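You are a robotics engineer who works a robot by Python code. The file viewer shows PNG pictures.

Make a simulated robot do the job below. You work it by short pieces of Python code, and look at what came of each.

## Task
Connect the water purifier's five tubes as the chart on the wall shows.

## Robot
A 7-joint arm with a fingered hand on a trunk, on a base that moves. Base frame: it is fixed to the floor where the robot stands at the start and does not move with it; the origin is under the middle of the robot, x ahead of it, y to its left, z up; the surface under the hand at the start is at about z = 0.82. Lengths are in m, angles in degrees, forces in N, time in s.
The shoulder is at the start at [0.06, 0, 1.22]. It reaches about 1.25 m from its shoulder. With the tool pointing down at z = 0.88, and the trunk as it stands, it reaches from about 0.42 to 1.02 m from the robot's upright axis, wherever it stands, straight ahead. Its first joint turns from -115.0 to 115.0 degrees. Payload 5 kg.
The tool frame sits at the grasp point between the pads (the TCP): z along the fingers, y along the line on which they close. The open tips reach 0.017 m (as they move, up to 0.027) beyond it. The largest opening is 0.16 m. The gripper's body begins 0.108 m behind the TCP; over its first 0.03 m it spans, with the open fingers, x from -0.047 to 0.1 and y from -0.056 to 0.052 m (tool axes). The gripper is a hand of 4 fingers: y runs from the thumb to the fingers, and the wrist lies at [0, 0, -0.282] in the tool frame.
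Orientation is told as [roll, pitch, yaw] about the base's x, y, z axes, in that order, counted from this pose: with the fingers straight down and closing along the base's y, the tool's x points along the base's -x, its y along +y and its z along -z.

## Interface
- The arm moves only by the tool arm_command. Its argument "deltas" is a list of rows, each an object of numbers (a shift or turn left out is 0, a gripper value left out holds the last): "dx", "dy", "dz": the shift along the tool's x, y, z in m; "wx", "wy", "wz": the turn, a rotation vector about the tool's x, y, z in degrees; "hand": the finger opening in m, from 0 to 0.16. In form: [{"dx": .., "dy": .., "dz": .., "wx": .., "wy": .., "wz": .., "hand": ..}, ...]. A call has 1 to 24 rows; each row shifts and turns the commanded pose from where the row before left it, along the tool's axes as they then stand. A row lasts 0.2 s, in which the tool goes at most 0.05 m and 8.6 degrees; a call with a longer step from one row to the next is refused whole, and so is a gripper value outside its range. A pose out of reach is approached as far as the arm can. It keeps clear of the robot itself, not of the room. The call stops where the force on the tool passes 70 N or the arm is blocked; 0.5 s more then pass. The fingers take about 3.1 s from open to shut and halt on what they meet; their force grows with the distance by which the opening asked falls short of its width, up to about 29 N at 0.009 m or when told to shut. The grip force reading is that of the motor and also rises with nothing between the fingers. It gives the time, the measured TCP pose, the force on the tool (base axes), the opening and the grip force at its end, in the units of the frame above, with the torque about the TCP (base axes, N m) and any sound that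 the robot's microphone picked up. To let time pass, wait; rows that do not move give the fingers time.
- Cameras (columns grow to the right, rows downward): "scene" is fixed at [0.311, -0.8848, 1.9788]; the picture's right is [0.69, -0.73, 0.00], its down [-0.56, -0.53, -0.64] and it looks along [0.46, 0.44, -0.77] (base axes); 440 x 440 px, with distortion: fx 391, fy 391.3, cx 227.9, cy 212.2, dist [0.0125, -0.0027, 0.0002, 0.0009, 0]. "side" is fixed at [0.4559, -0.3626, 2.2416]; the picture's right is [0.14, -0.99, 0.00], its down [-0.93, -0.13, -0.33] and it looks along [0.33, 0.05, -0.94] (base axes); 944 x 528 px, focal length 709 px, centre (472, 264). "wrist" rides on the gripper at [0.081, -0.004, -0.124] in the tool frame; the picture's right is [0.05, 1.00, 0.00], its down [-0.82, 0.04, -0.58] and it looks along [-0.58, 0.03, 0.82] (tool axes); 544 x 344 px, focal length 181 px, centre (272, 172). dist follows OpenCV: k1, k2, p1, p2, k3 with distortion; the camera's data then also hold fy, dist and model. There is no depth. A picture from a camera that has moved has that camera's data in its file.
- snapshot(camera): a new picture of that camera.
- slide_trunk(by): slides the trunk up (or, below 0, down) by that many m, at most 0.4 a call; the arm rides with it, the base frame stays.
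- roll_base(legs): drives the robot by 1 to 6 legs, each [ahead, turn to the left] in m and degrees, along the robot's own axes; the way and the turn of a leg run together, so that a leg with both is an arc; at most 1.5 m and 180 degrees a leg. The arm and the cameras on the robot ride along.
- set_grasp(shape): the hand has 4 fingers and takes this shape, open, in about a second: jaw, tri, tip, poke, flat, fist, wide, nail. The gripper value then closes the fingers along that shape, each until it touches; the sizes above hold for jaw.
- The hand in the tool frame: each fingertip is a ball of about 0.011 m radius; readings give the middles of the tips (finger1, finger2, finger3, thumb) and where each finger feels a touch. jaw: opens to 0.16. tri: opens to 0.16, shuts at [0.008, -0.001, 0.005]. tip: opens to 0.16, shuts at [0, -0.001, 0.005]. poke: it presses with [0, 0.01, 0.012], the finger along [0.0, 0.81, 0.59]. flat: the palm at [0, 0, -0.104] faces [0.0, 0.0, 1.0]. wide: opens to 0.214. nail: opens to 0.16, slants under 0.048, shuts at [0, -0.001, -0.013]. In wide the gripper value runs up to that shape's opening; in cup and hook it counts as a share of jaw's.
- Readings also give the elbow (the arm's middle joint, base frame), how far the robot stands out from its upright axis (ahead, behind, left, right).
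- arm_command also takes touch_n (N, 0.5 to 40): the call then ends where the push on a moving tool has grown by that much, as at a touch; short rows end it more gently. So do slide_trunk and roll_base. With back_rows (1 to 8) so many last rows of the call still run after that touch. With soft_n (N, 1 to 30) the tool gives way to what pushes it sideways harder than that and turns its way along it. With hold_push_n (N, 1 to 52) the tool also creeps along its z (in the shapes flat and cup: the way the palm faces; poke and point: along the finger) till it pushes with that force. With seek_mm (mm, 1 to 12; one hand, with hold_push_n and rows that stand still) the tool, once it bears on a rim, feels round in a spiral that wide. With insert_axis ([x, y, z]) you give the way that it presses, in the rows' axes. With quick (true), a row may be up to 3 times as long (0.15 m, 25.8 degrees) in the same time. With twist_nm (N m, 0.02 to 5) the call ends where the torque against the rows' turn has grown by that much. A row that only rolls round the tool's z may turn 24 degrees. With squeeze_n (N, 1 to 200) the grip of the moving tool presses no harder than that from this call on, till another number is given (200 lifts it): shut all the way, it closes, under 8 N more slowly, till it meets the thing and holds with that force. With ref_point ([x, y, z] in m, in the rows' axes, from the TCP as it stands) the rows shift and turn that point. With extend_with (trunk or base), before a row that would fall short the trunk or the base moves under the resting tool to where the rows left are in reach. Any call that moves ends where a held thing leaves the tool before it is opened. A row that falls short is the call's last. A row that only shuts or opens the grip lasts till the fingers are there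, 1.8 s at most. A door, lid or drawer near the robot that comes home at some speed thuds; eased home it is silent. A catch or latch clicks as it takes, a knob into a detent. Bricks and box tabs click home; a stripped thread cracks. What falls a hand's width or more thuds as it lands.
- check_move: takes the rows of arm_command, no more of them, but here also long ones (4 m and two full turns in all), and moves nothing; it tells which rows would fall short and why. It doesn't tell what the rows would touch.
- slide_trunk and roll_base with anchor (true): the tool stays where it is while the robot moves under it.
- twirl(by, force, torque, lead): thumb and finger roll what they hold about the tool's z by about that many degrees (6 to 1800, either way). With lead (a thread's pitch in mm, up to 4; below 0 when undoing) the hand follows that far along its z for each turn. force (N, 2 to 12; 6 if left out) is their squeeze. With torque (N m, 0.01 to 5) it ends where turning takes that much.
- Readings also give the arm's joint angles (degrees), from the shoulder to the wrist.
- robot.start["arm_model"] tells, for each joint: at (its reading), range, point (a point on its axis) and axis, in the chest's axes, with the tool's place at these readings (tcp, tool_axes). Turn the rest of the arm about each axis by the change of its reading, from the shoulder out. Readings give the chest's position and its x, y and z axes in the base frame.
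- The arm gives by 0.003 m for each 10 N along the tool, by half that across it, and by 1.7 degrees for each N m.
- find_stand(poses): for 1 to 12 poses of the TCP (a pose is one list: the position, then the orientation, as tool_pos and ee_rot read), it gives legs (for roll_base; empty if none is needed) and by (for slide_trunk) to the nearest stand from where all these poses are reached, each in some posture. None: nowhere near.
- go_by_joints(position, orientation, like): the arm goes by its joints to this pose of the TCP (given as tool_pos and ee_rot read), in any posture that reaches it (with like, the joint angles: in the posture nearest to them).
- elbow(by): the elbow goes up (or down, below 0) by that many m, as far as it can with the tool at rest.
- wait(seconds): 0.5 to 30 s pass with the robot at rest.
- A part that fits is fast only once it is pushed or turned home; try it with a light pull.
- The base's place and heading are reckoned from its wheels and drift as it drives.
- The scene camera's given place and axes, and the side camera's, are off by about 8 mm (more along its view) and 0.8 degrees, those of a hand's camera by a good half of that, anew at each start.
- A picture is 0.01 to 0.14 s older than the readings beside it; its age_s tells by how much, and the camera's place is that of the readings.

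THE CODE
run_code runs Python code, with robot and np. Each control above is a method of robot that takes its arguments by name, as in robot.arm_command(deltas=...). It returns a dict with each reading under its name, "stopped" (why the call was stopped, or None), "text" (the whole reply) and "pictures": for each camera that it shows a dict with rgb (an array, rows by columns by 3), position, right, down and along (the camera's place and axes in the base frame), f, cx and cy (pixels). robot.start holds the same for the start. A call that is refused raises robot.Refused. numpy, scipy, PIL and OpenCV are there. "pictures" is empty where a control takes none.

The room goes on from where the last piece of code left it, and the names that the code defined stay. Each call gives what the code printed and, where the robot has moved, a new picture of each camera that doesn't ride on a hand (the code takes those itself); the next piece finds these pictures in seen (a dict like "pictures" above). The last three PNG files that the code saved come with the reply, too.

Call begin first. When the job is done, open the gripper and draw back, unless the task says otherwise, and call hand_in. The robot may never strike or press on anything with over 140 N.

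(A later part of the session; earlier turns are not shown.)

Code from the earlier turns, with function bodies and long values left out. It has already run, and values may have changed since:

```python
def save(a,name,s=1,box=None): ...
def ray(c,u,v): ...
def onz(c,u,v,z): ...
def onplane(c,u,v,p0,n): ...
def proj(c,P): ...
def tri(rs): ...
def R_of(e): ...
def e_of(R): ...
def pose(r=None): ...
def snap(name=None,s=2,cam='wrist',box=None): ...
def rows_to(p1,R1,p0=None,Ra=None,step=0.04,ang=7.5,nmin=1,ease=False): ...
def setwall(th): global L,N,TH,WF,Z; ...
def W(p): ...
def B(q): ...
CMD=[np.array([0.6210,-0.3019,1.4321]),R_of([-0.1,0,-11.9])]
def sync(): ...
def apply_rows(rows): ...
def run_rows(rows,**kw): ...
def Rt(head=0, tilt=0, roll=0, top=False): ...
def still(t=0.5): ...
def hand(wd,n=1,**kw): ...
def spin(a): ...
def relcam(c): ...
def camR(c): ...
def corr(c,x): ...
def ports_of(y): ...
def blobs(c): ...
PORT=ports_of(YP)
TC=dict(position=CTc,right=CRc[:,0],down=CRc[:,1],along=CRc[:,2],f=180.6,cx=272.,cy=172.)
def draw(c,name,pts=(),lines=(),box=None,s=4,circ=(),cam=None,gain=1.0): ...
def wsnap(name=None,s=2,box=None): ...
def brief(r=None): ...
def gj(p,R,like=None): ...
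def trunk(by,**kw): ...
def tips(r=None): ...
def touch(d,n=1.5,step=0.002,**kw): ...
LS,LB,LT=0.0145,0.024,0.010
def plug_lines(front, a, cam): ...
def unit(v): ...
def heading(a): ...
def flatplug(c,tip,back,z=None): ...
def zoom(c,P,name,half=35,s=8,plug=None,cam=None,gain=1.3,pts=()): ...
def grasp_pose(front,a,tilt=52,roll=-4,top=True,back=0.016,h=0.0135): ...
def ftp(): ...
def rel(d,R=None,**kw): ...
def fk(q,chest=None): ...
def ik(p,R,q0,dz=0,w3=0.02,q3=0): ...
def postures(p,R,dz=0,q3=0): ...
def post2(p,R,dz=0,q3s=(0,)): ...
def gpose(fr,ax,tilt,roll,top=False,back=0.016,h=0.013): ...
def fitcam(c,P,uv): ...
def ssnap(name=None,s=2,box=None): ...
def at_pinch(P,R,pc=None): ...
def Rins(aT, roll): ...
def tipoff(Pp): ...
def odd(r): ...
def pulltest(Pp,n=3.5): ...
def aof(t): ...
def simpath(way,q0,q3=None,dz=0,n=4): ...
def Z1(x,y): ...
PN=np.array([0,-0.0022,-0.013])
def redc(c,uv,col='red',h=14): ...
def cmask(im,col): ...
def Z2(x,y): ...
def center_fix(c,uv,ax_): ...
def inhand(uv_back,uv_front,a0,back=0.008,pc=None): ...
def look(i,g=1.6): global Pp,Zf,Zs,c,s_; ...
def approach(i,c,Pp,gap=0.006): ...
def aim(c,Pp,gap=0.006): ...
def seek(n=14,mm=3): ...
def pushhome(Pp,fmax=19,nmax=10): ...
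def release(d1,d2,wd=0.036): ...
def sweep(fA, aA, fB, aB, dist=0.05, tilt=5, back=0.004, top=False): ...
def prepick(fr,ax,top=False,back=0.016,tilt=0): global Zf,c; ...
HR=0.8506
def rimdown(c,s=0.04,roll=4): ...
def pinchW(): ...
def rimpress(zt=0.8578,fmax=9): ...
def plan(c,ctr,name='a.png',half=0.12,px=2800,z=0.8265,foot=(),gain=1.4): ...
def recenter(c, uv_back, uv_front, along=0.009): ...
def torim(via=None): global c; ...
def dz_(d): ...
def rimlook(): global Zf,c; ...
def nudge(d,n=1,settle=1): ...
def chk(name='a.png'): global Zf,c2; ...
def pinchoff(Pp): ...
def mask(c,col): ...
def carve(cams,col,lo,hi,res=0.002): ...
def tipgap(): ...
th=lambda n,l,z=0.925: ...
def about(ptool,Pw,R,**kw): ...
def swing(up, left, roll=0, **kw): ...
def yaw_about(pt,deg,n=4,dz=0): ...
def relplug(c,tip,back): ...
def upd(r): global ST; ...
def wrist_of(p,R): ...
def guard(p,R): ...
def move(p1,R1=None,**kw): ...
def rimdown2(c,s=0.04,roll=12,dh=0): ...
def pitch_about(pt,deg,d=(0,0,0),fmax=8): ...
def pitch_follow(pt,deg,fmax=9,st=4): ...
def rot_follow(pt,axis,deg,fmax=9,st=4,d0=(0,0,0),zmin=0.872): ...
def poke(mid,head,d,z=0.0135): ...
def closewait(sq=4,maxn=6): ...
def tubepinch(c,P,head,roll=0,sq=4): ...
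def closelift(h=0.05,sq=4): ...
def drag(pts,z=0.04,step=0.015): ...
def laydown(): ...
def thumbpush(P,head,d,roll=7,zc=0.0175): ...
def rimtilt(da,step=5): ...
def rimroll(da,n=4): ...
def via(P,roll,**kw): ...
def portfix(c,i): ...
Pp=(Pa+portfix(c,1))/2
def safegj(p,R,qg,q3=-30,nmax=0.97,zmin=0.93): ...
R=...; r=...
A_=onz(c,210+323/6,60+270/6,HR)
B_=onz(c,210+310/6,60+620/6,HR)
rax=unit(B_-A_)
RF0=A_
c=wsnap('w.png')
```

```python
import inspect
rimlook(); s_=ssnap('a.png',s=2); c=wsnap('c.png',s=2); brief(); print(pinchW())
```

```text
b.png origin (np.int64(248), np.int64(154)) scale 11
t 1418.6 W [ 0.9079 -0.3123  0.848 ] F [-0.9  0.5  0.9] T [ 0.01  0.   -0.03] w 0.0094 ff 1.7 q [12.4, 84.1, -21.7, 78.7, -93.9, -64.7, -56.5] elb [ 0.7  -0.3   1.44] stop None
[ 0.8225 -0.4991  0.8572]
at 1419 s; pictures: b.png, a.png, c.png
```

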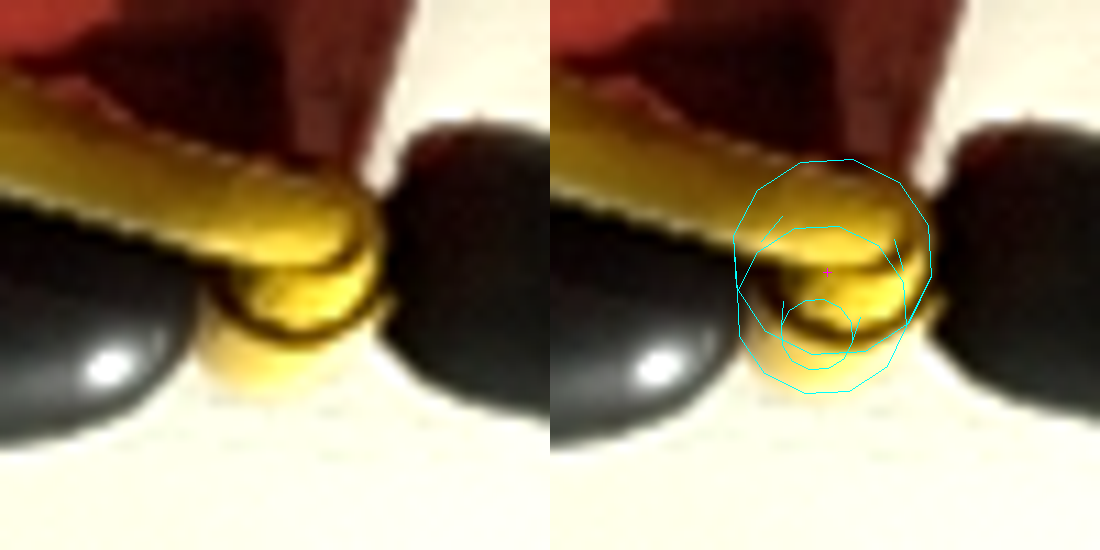

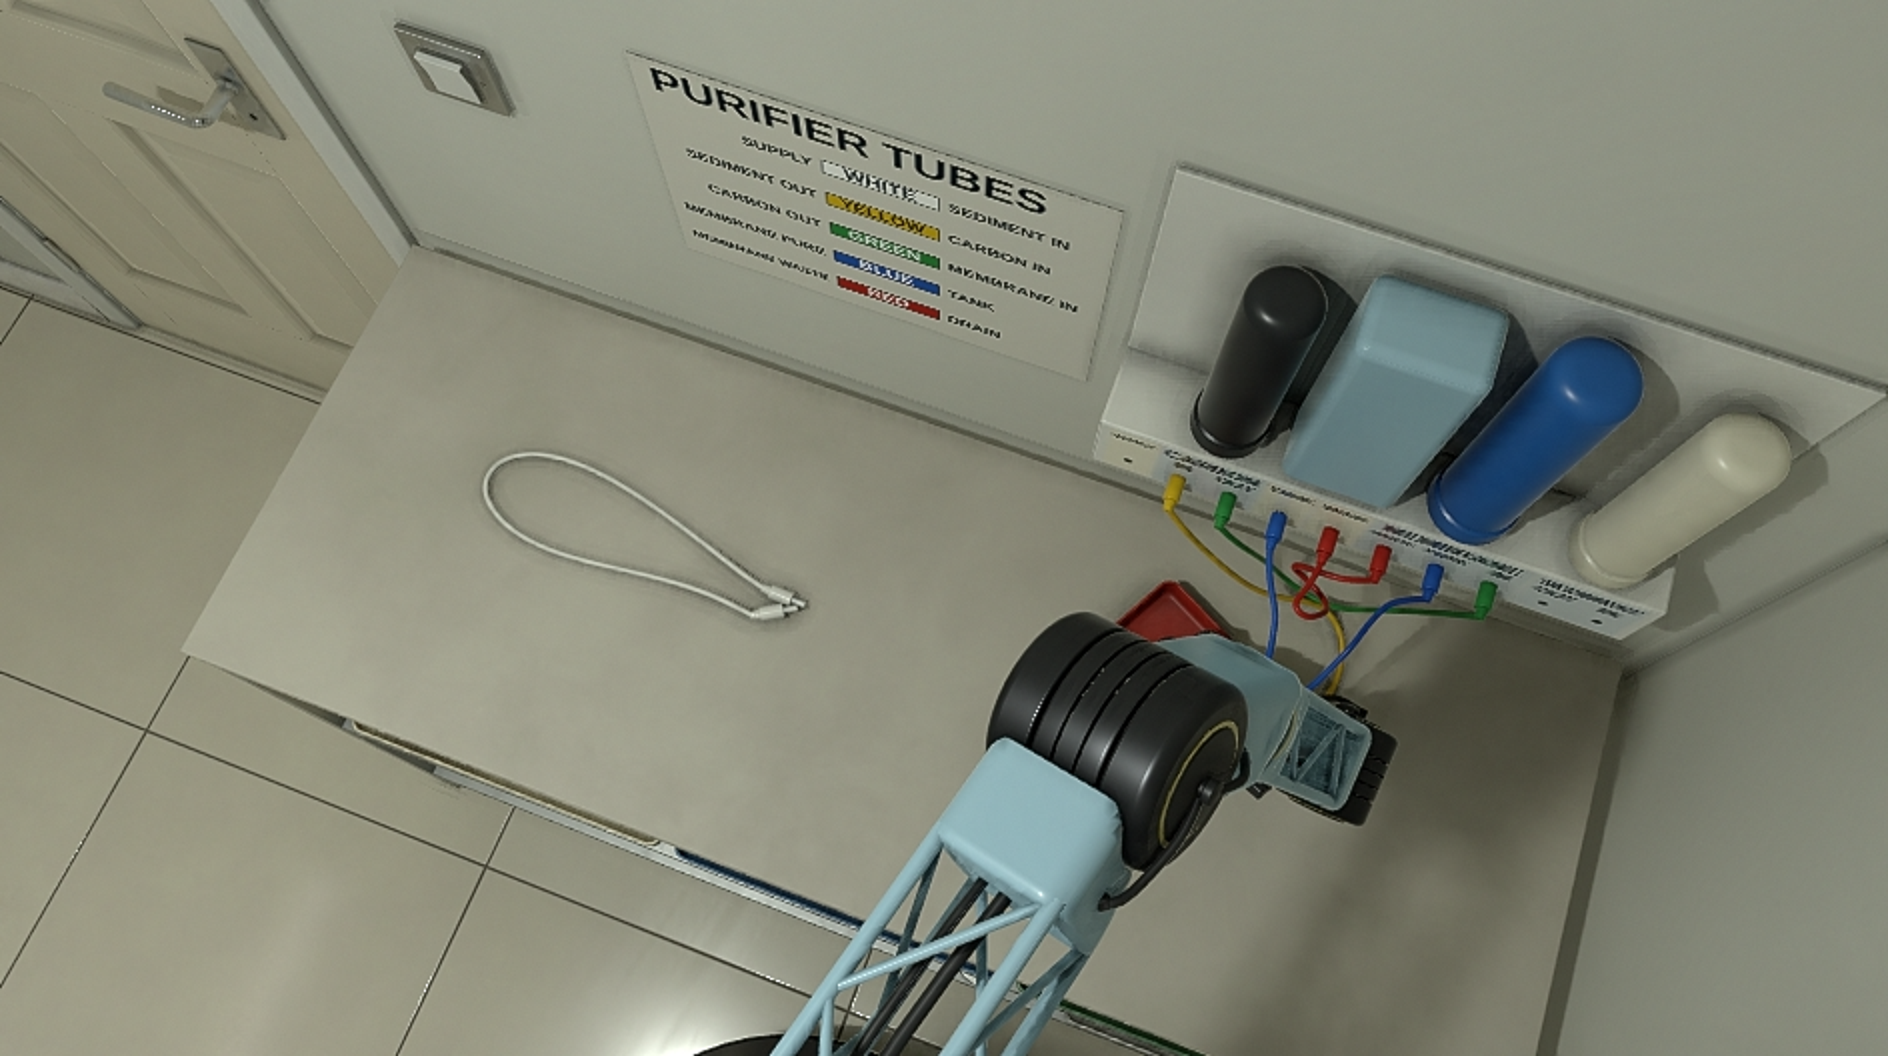

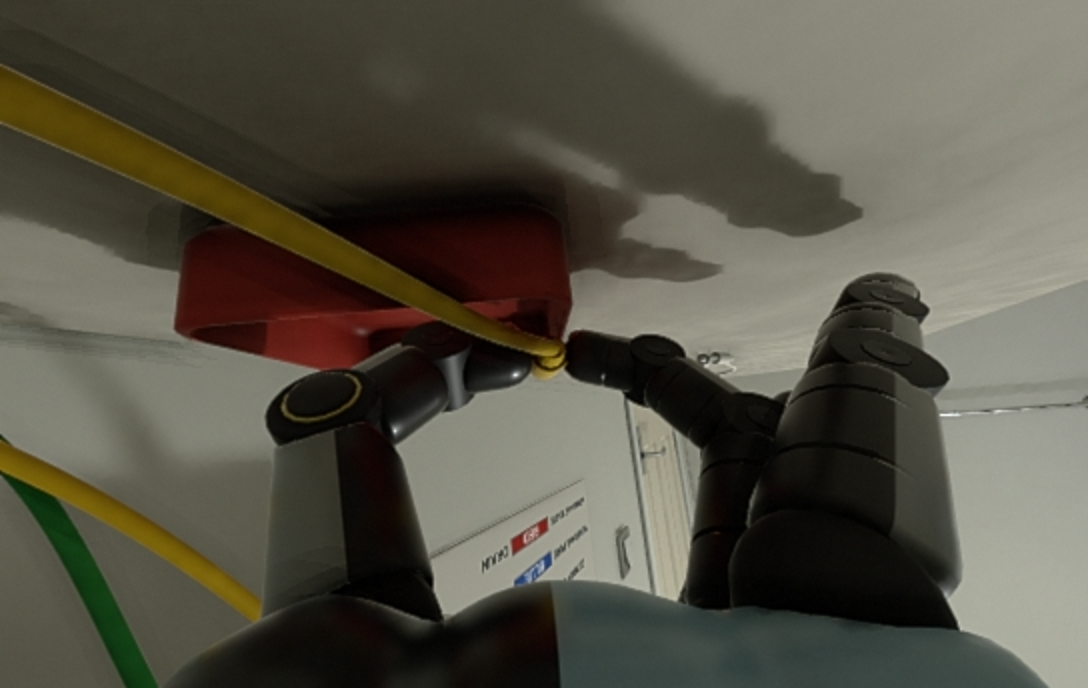

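```python
r=run_rows([{},{}],squeeze_n=18);still(0.6);ftp();sync()
r=touch(B((-0.004,0.006,0.02)),3,step=0.003);brief();ftp()
if not r['stopped']:
    r=touch(B((-0.05,0.03,0.02)),3,step=0.004);brief();ftp()
c=wsnap('c.png');Zf=zoom(c,PN,'b.png',cam=TC,half=25,s=11,gain=1.9,pts=[PN]);print(W(pinchW()))
```

```text
w 0.0082 ff 17.8 [[0.0298, 0.1033, 0.002], [0.0003, 0.0123, -0.013], [-0.0295, 0.1062, 0.0009], [-0.0001, -0.0175, -0.015]] [None, [0.0002, 0.0065, -0.0127], None, [-0.0006, -0.0095, -0.014]]
t 1422.1 W [ 0.9039 -0.3077  0.8679] F [ 0.8 -0.1 -0.1] T [-0.    0.01 -0.01] w 0.0082 ff 17.6 q [11.7, 81.6, -21.8, 81.7, -93.9, -64.7, -57.1] elb [ 0.7  -0.29  1.47] stop None
   w 0.0082 ff 17.6 [[0.0298, 0.1075, -0.0002], [0.0003, 0.0123, -0.013], [-0.0298, 0.0952, 0.004], [-0.0001, -0.0175, -0.015]] [None, [-0.0001, 0.0052, -0.0132], None, [-0.0002, -0.0094, -0.0143]]
t 1425.7 W [ 0.8532 -0.2779  0.8896] F [ 0.2 -0.2 -0.2] T [ 0.01  0.02 -0.03] w 0.0082 ff 18.0 q [10.3, 76.9, -20.8, 93.4, -91.0, -63.1, -64.6] elb [ 0.7  -0.27  1.51] stop None
   w 0.0082 ff 18.0 [[0.0298, 0.1075, -0.0002], [0.0003, 0.0123, -0.013], [-0.0298, 0.0952, 0.004], [-0.0001, -0.0175, -0.015]] [None, [-0.0003, 0.0058, -0.0112], None, [0.0004, -0.009, -0.0147]]
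b.png origin (np.int64(248), np.int64(154)) scale 11
[ 0.8519 -0.2873  0.8988]
at 1426 s; pictures: scene, side, c.png, b.png
```

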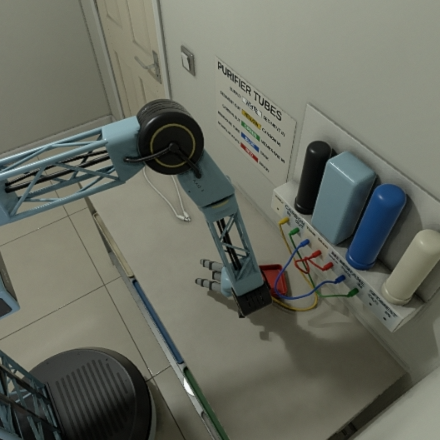

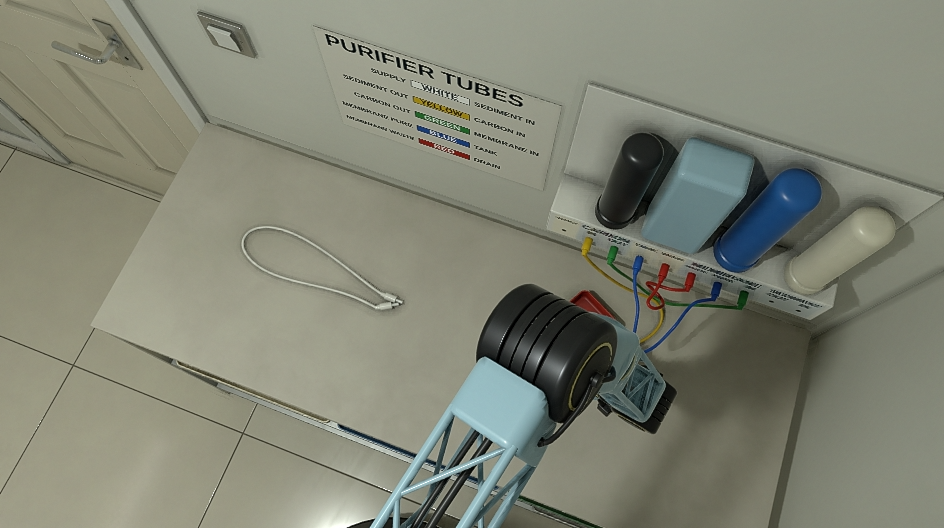

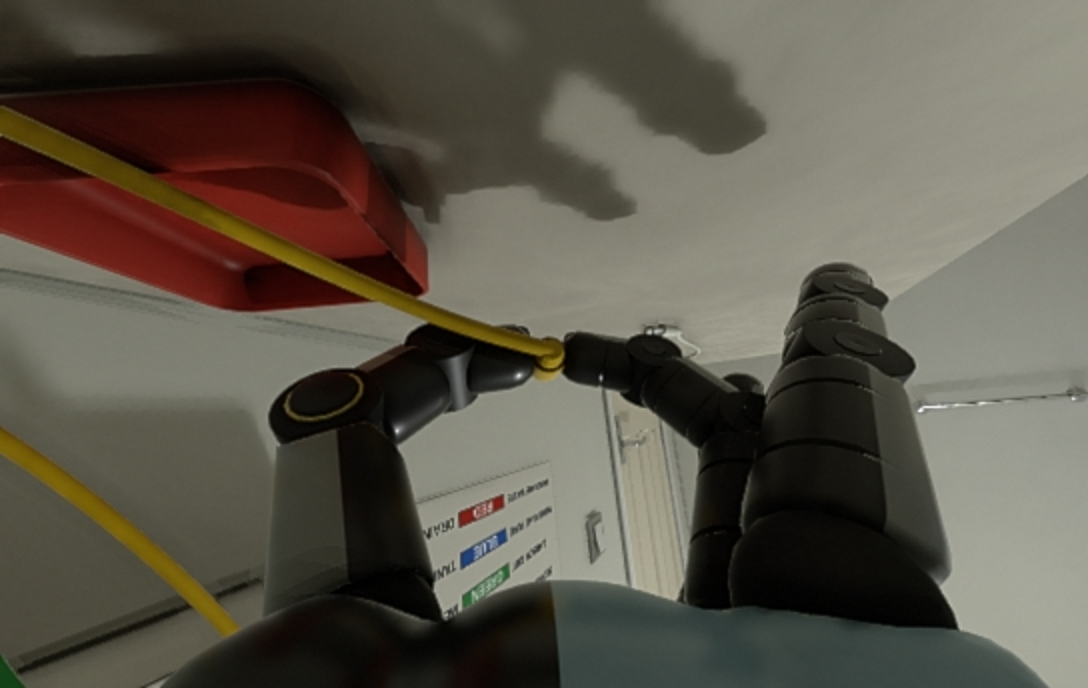

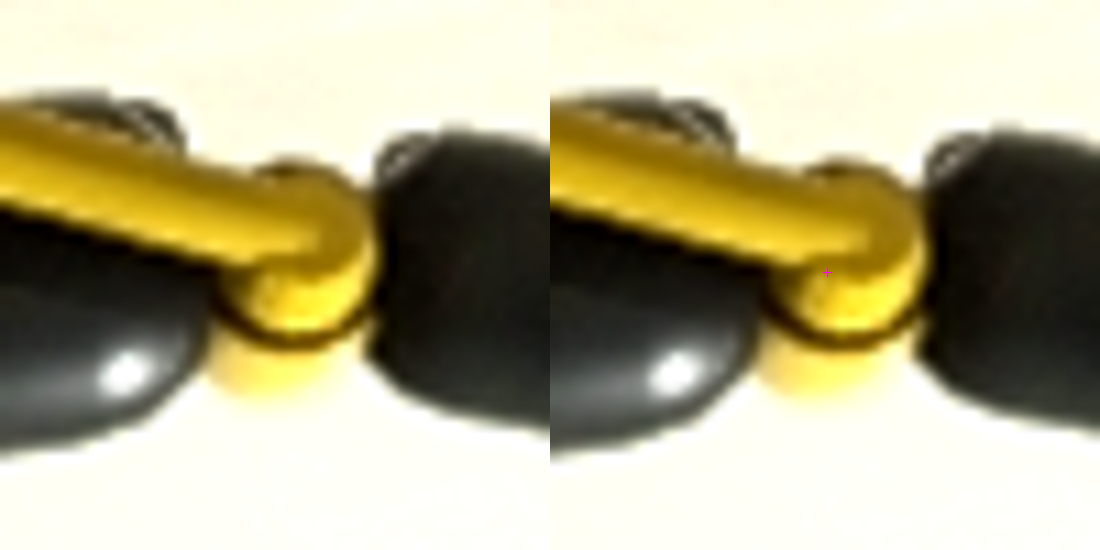

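```python
frT,aT=inhand(Zf(295,253),Zf(278,325),aof(40),back=0.007);tipT=frT+aT*LS
R=Rt(35,43,4);r=move(at_pinch(B((0.815,-0.30,0.96)),R),R,step=0.012,ang=5,quiet=True);brief()
r=via((0.82,-0.36,1.02),0)
c=wsnap('c.png')
```

```text
front [-0.0134 -0.0014 -0.0025] axis [-0.7787 -0.0075  0.6274] t=38.9
t 1427.7 W [ 0.8203 -0.2935  0.9518] F [-0.4  0.4 -0.1] T [-0.    0.02  0.01] w 0.0082 ff 18.0 q [12.0, 66.4, -17.7, 115.4, -64.8, -58.0, -74.9] elb [ 0.68 -0.28  1.6 ] stop None
t 1429.8 W [ 0.826  -0.3581  1.0105] F [ 0.6  0.4 -1. ] T [ 0.01 -0.02 -0.03] w 0.0081 ff 18.1 q [6.1, 57.0, -18.6, 126.0, -31.9, -47.1, -70.1] elb [ 0.65 -0.23  1.67] stop None
at 1430 s; pictures: scene, side, c.png
```

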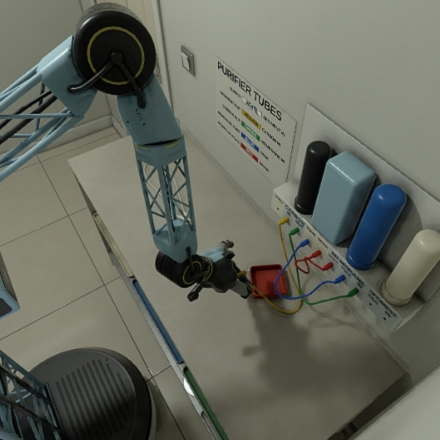

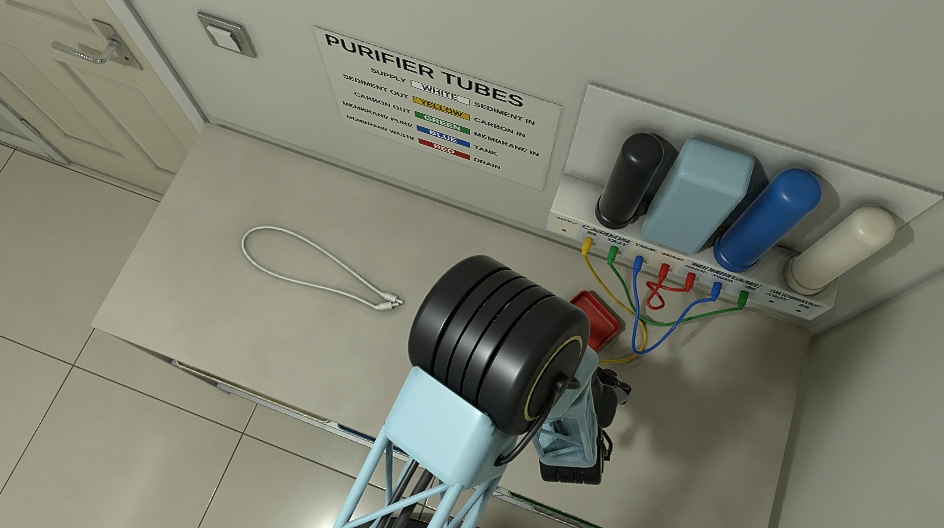

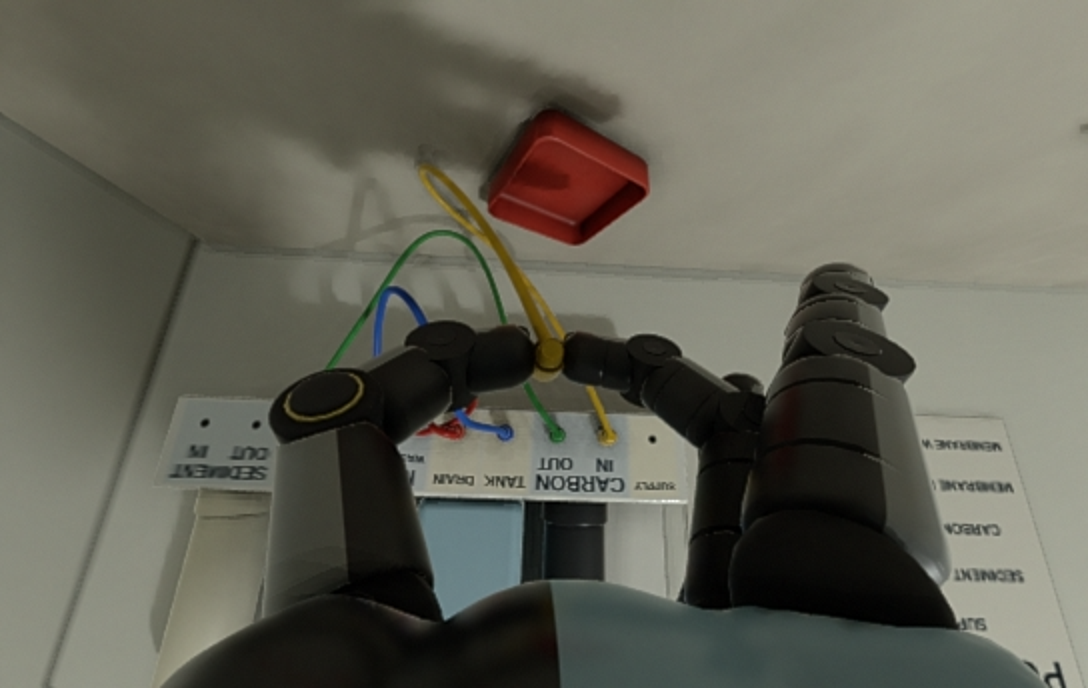

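```python
l8=W(PORT[8])[1]
for P,ro in [((0.85,-0.49,1.05),-15),((0.88,l8-0.01,1.055),-35),((0.93,l8-0.02,1.05),-80)]:
    r=via(P,ro)
    if r['stopped'] or np.linalg.norm(r['wrist_force'])>4: break
ftp();c=wsnap('c.png');Zf=zoom(c,PN,'b.png',cam=TC,half=25,s=11,gain=1.9,plug=(frT,aT))
```

```text
t 1432.6 W [ 0.8572 -0.4914  1.0405] F [-0.3  0.6 -0.4] T [-0.01 -0.    0.02] w 0.0081 ff 17.4 q [6.0, 57.9, -27.5, 118.7, -31.1, -41.9, -76.2] elb [ 0.66 -0.24  1.67] stop None
t 1435.6 W [ 0.8872 -0.645   1.0457] F [ 0.4  0.1 -0.5] T [-0.01 -0.01  0.03] w 0.0081 ff 18.1 q [4.1, 68.6, -38.9, 107.3, -19.1, -41.9, -87.4] elb [ 0.69 -0.23  1.59] stop None
t 1439.0 W [ 0.9361 -0.6602  1.0471] F [-0.3  0.  -0.1] T [ 0.   -0.02  0.03] w 0.0081 ff 18.2 q [-20.2, 103.5, -61.0, 97.0, 41.4, -37.1, -116.9] elb [ 0.68 -0.04  1.3 ] stop None
   w 0.0081 ff 18.2 [[0.0298, 0.1075, -0.0002], [0.0003, 0.0123, -0.013], [-0.0298, 0.0952, 0.004], [-0.0001, -0.0175, -0.015]] [None, [-0.0003, 0.006, -0.0119], None, [0.0007, -0.0095, -0.0131]]
b.png origin (np.int64(248), np.int64(154)) scale 11
at 1439 s; pictures: scene, side, c.png, b.png
```

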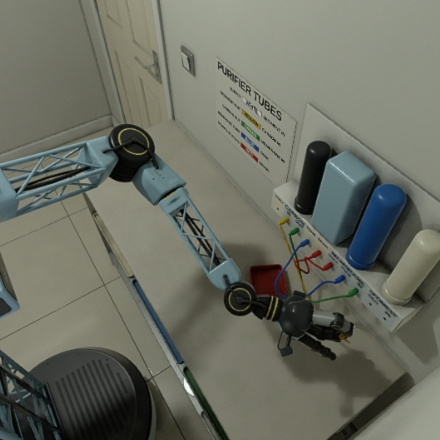

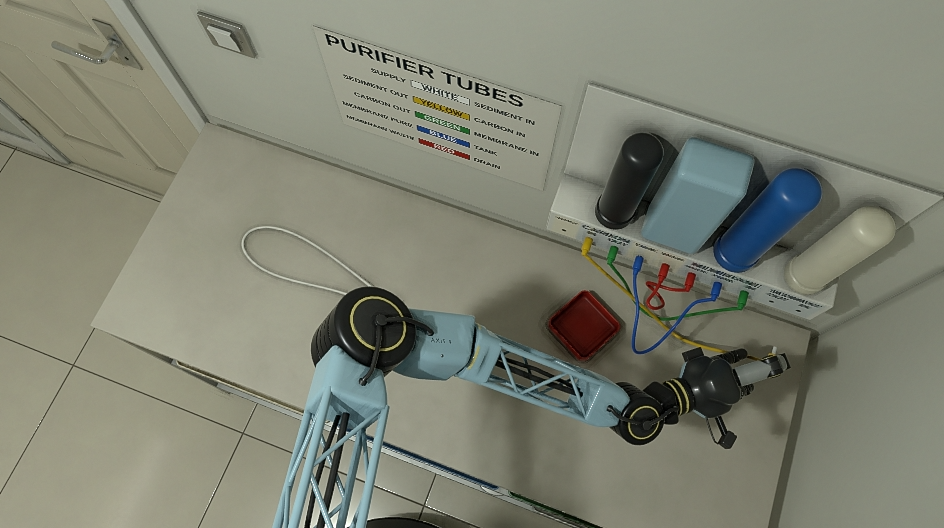

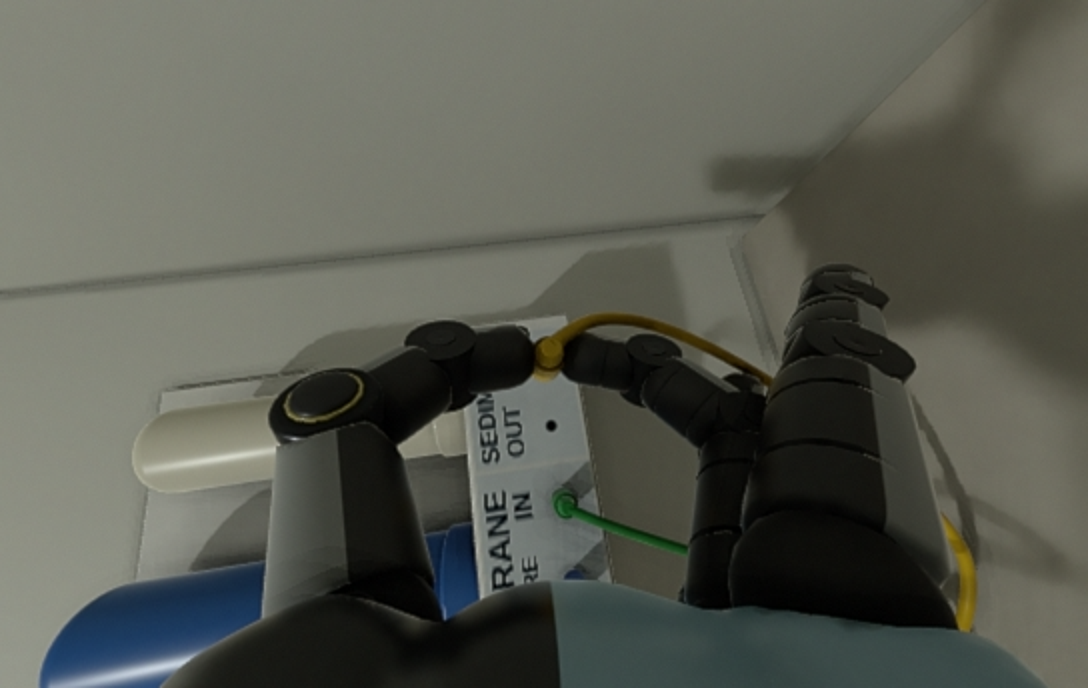

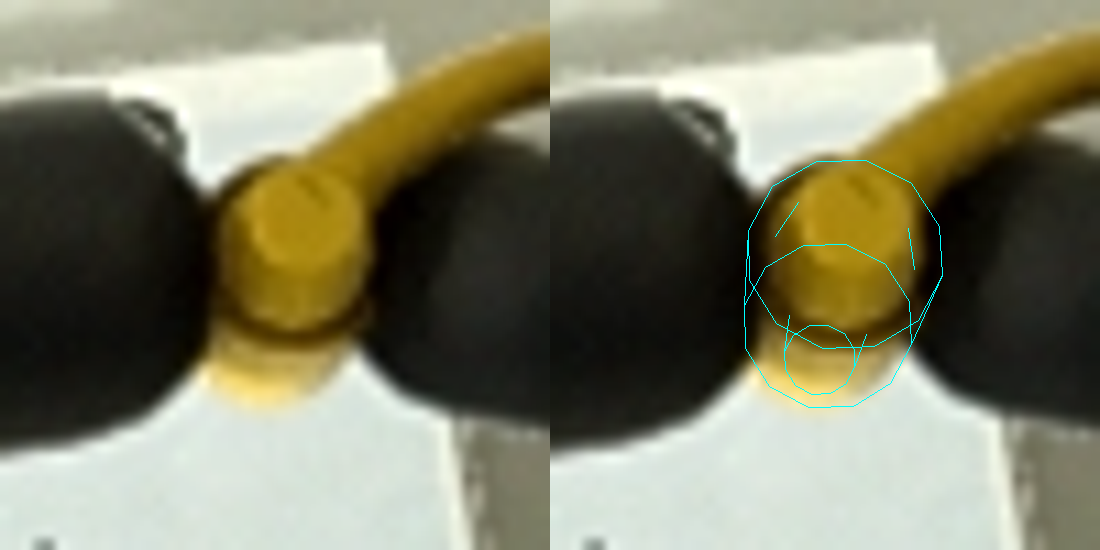

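```python
frT,aT=inhand(Zf(294,253),Zf(276,331),aof(40),back=0.007);tipT=frT+aT*LS
R=Rins(aT,-80);move(at_pinch(pinchW(),R),R,quiet=True)
tg=PORT[8]-N*0.02-R@tipT
r=touch(tg-CMD[0],3,step=0.004);brief();run_rows([{}])
look(8)
```

```text
front [-0.0137 -0.0016 -0.003 ] axis [-0.7917 -0.0107  0.6108] t=37.7
t 1443.5 W [ 0.9958 -0.6419  1.0445] F [0.4 0.2 0.4] T [ 0.02 -0.01  0.01] w 0.0081 ff 18.0 q [-21.3, 105.0, -64.2, 89.2, 49.2, -28.0, -123.7] elb [ 0.68 -0.03  1.29] stop None
ports [(9, [0.8, -0.9])]
tip-port [-21.7  -2.2   2.8]
a.png origin (np.int64(248), np.int64(154)) scale 11
c.png origin (np.int64(745), np.int64(287)) scale 9
at 1445 s; pictures: scene, side, b.png, a.png, c.png
```

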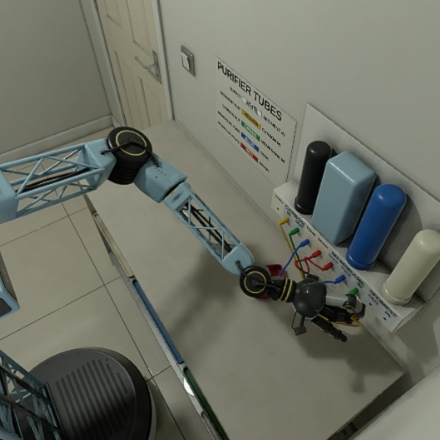

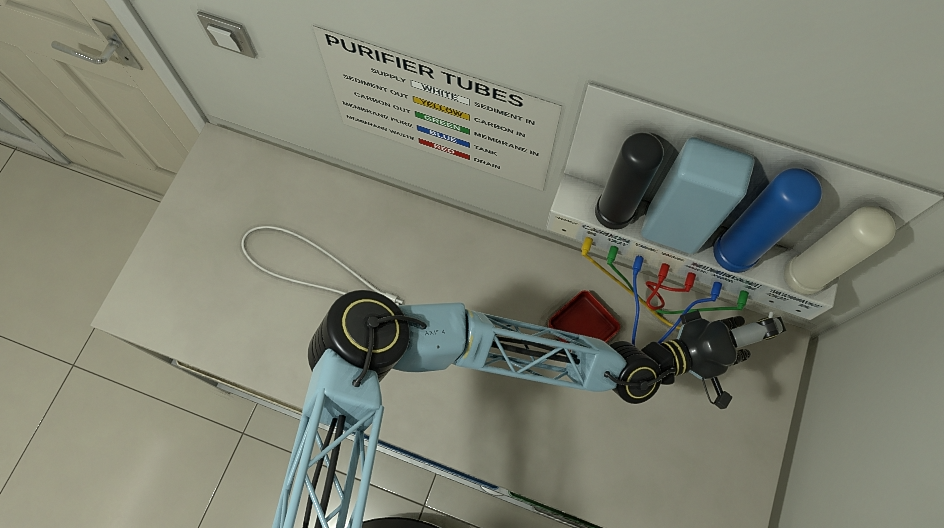

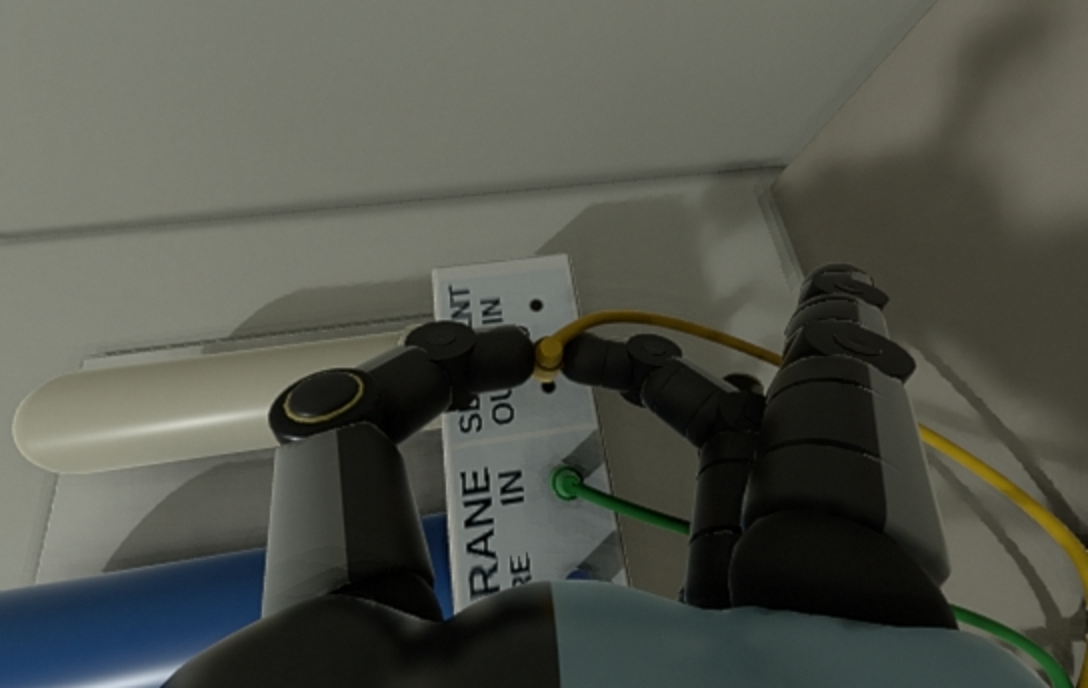

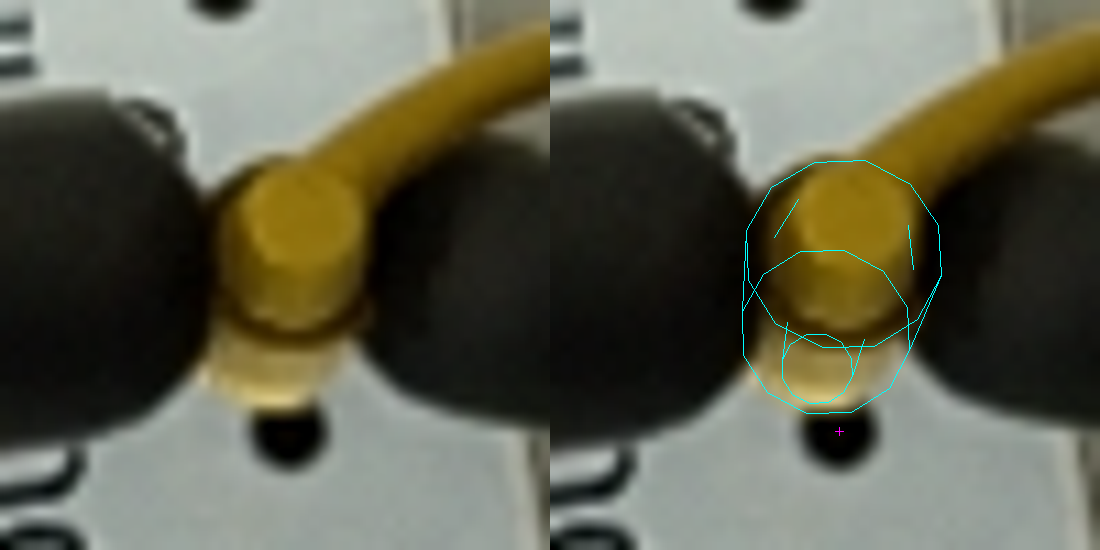

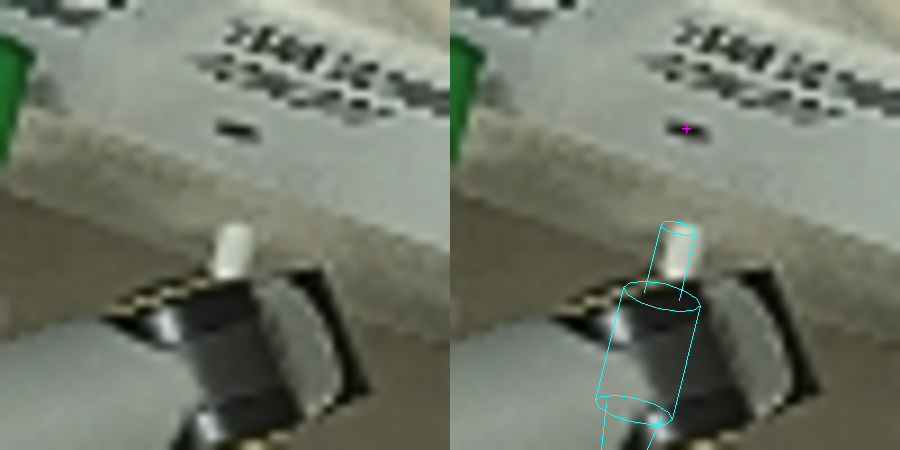

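```python
aim(c,Pp,0.005);brief();look(8)
```

```text
before [-3.7 -0.6 -0.7]
t 1450.9 W [ 1.0143 -0.6385  1.0408] F [1.5 0.1 0.4] T [ 0.02 -0.01  0.01] w 0.0081 ff 17.8 q [-21.3, 106.0, -65.8, 86.4, 51.9, -24.6, -126.2] elb [ 0.68 -0.04  1.29] stop None
ports [(9, [0.7, 0.2])]
tip-port [-4.8 -0.2 -0.4]
a.png origin (np.int64(248), np.int64(154)) scale 11
c.png origin (np.int64(745), np.int64(279)) scale 9
at 1451 s; pictures: scene, side, b.png, a.png, c.png
```

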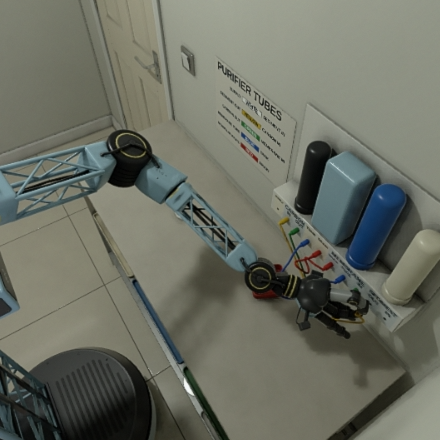

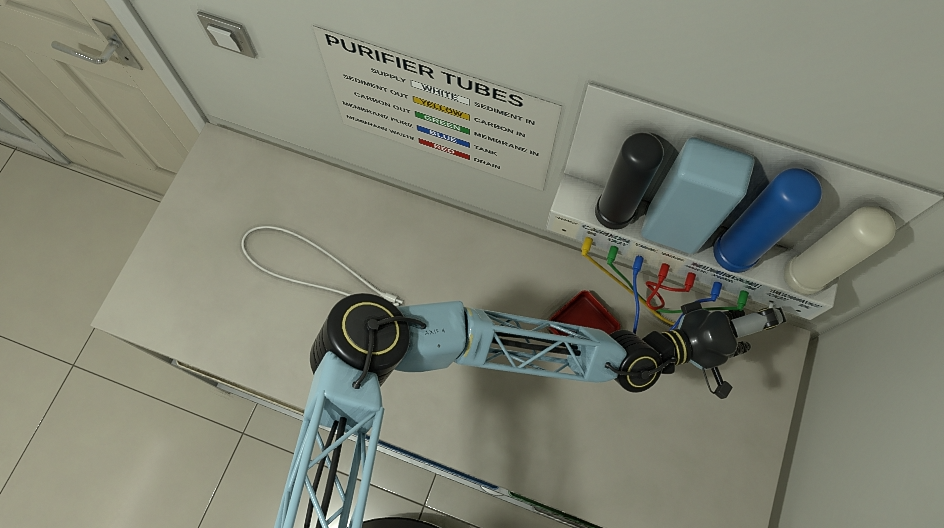

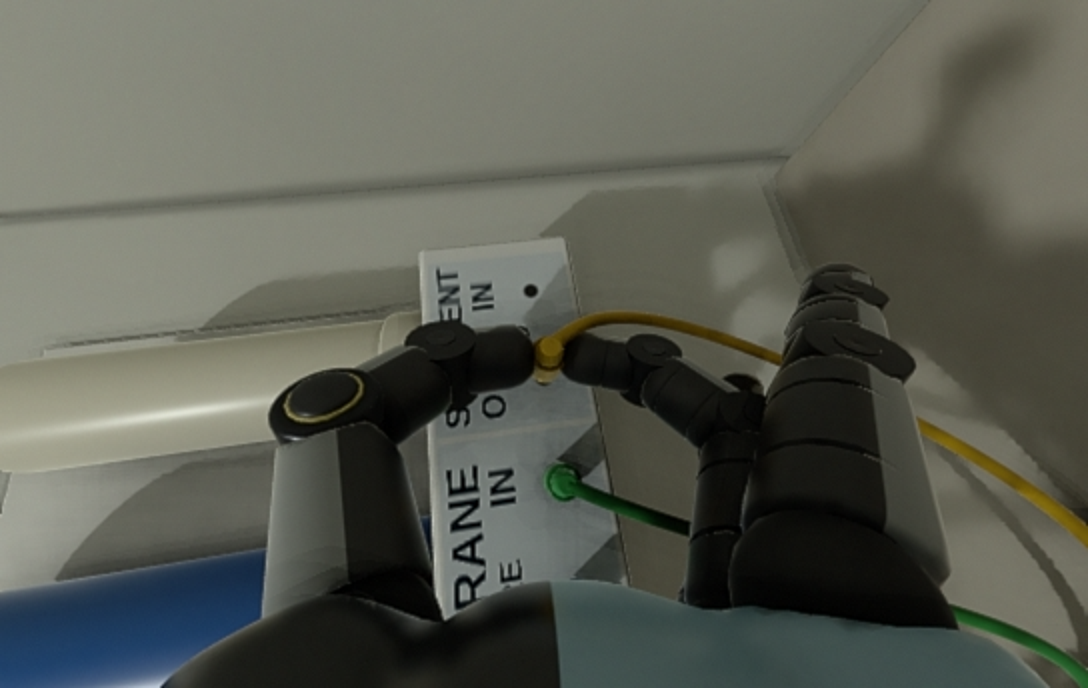

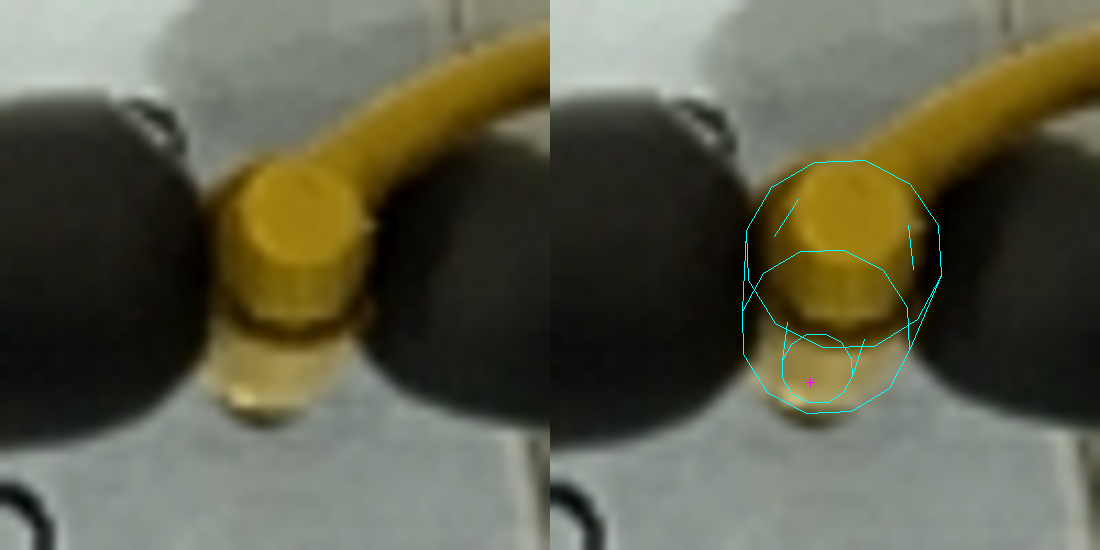

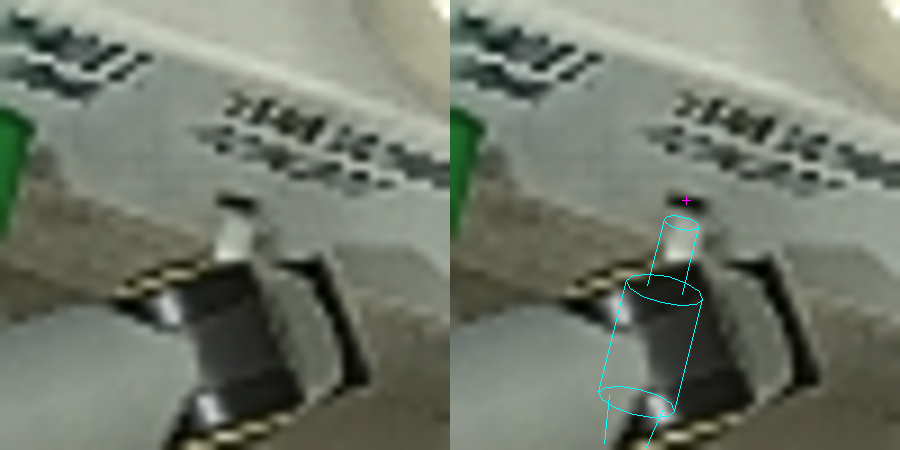

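```python
run_rows([{}],squeeze_n=14);nudge(B((0,0.0007,0.0003)))
r=touch(N*0.0115,3.5,step=0.001);brief();print(tipoff(Pp));ftp();run_rows([{}]);brief();look(8)
```

```text
t 1455.4 W [ 1.0216 -0.6372  1.042 ] F [-0.3  1.3  1.1] T [ 0.03 -0.04  0.  ] w 0.0075 ff 14.3 q [-21.2, 106.5, -66.6, 85.1, 53.0, -23.5, -126.9] elb [ 0.67 -0.04  1.28] stop stopped in row 12: the force on the tool changed by as much as was asked; the commanded pose now lies on the row's line, as far along as the tool got
[ 3.6  0.9 -0.7]
   w 0.0075 ff 14.3 [[0.0298, 0.1075, -0.0002], [0.0005, 0.0133, -0.0121], [-0.0298, 0.0952, 0.004], [-0.0001, -0.0175, -0.015]] [None, [0.0004, 0.0063, -0.0128], None, [0.0002, -0.0091, -0.013]]
t 1455.7 W [ 1.0215 -0.6372  1.042 ] F [0.1 1.1 0.3] T [ 0.04 -0.04  0.03] w 0.0075 ff 13.7 q [-21.2, 106.5, -66.6, 85.1, 53.0, -23.5, -126.9] elb [ 0.67 -0.04  1.28] stop None
ports [(9, [0.4, -1.4])]
tip-port [ 3.5  0.8 -0.1]
a.png origin (np.int64(248), np.int64(154)) scale 11
c.png origin (np.int64(746), np.int64(274)) scale 9
at 1456 s; pictures: scene, side, b.png, a.png, c.png
```

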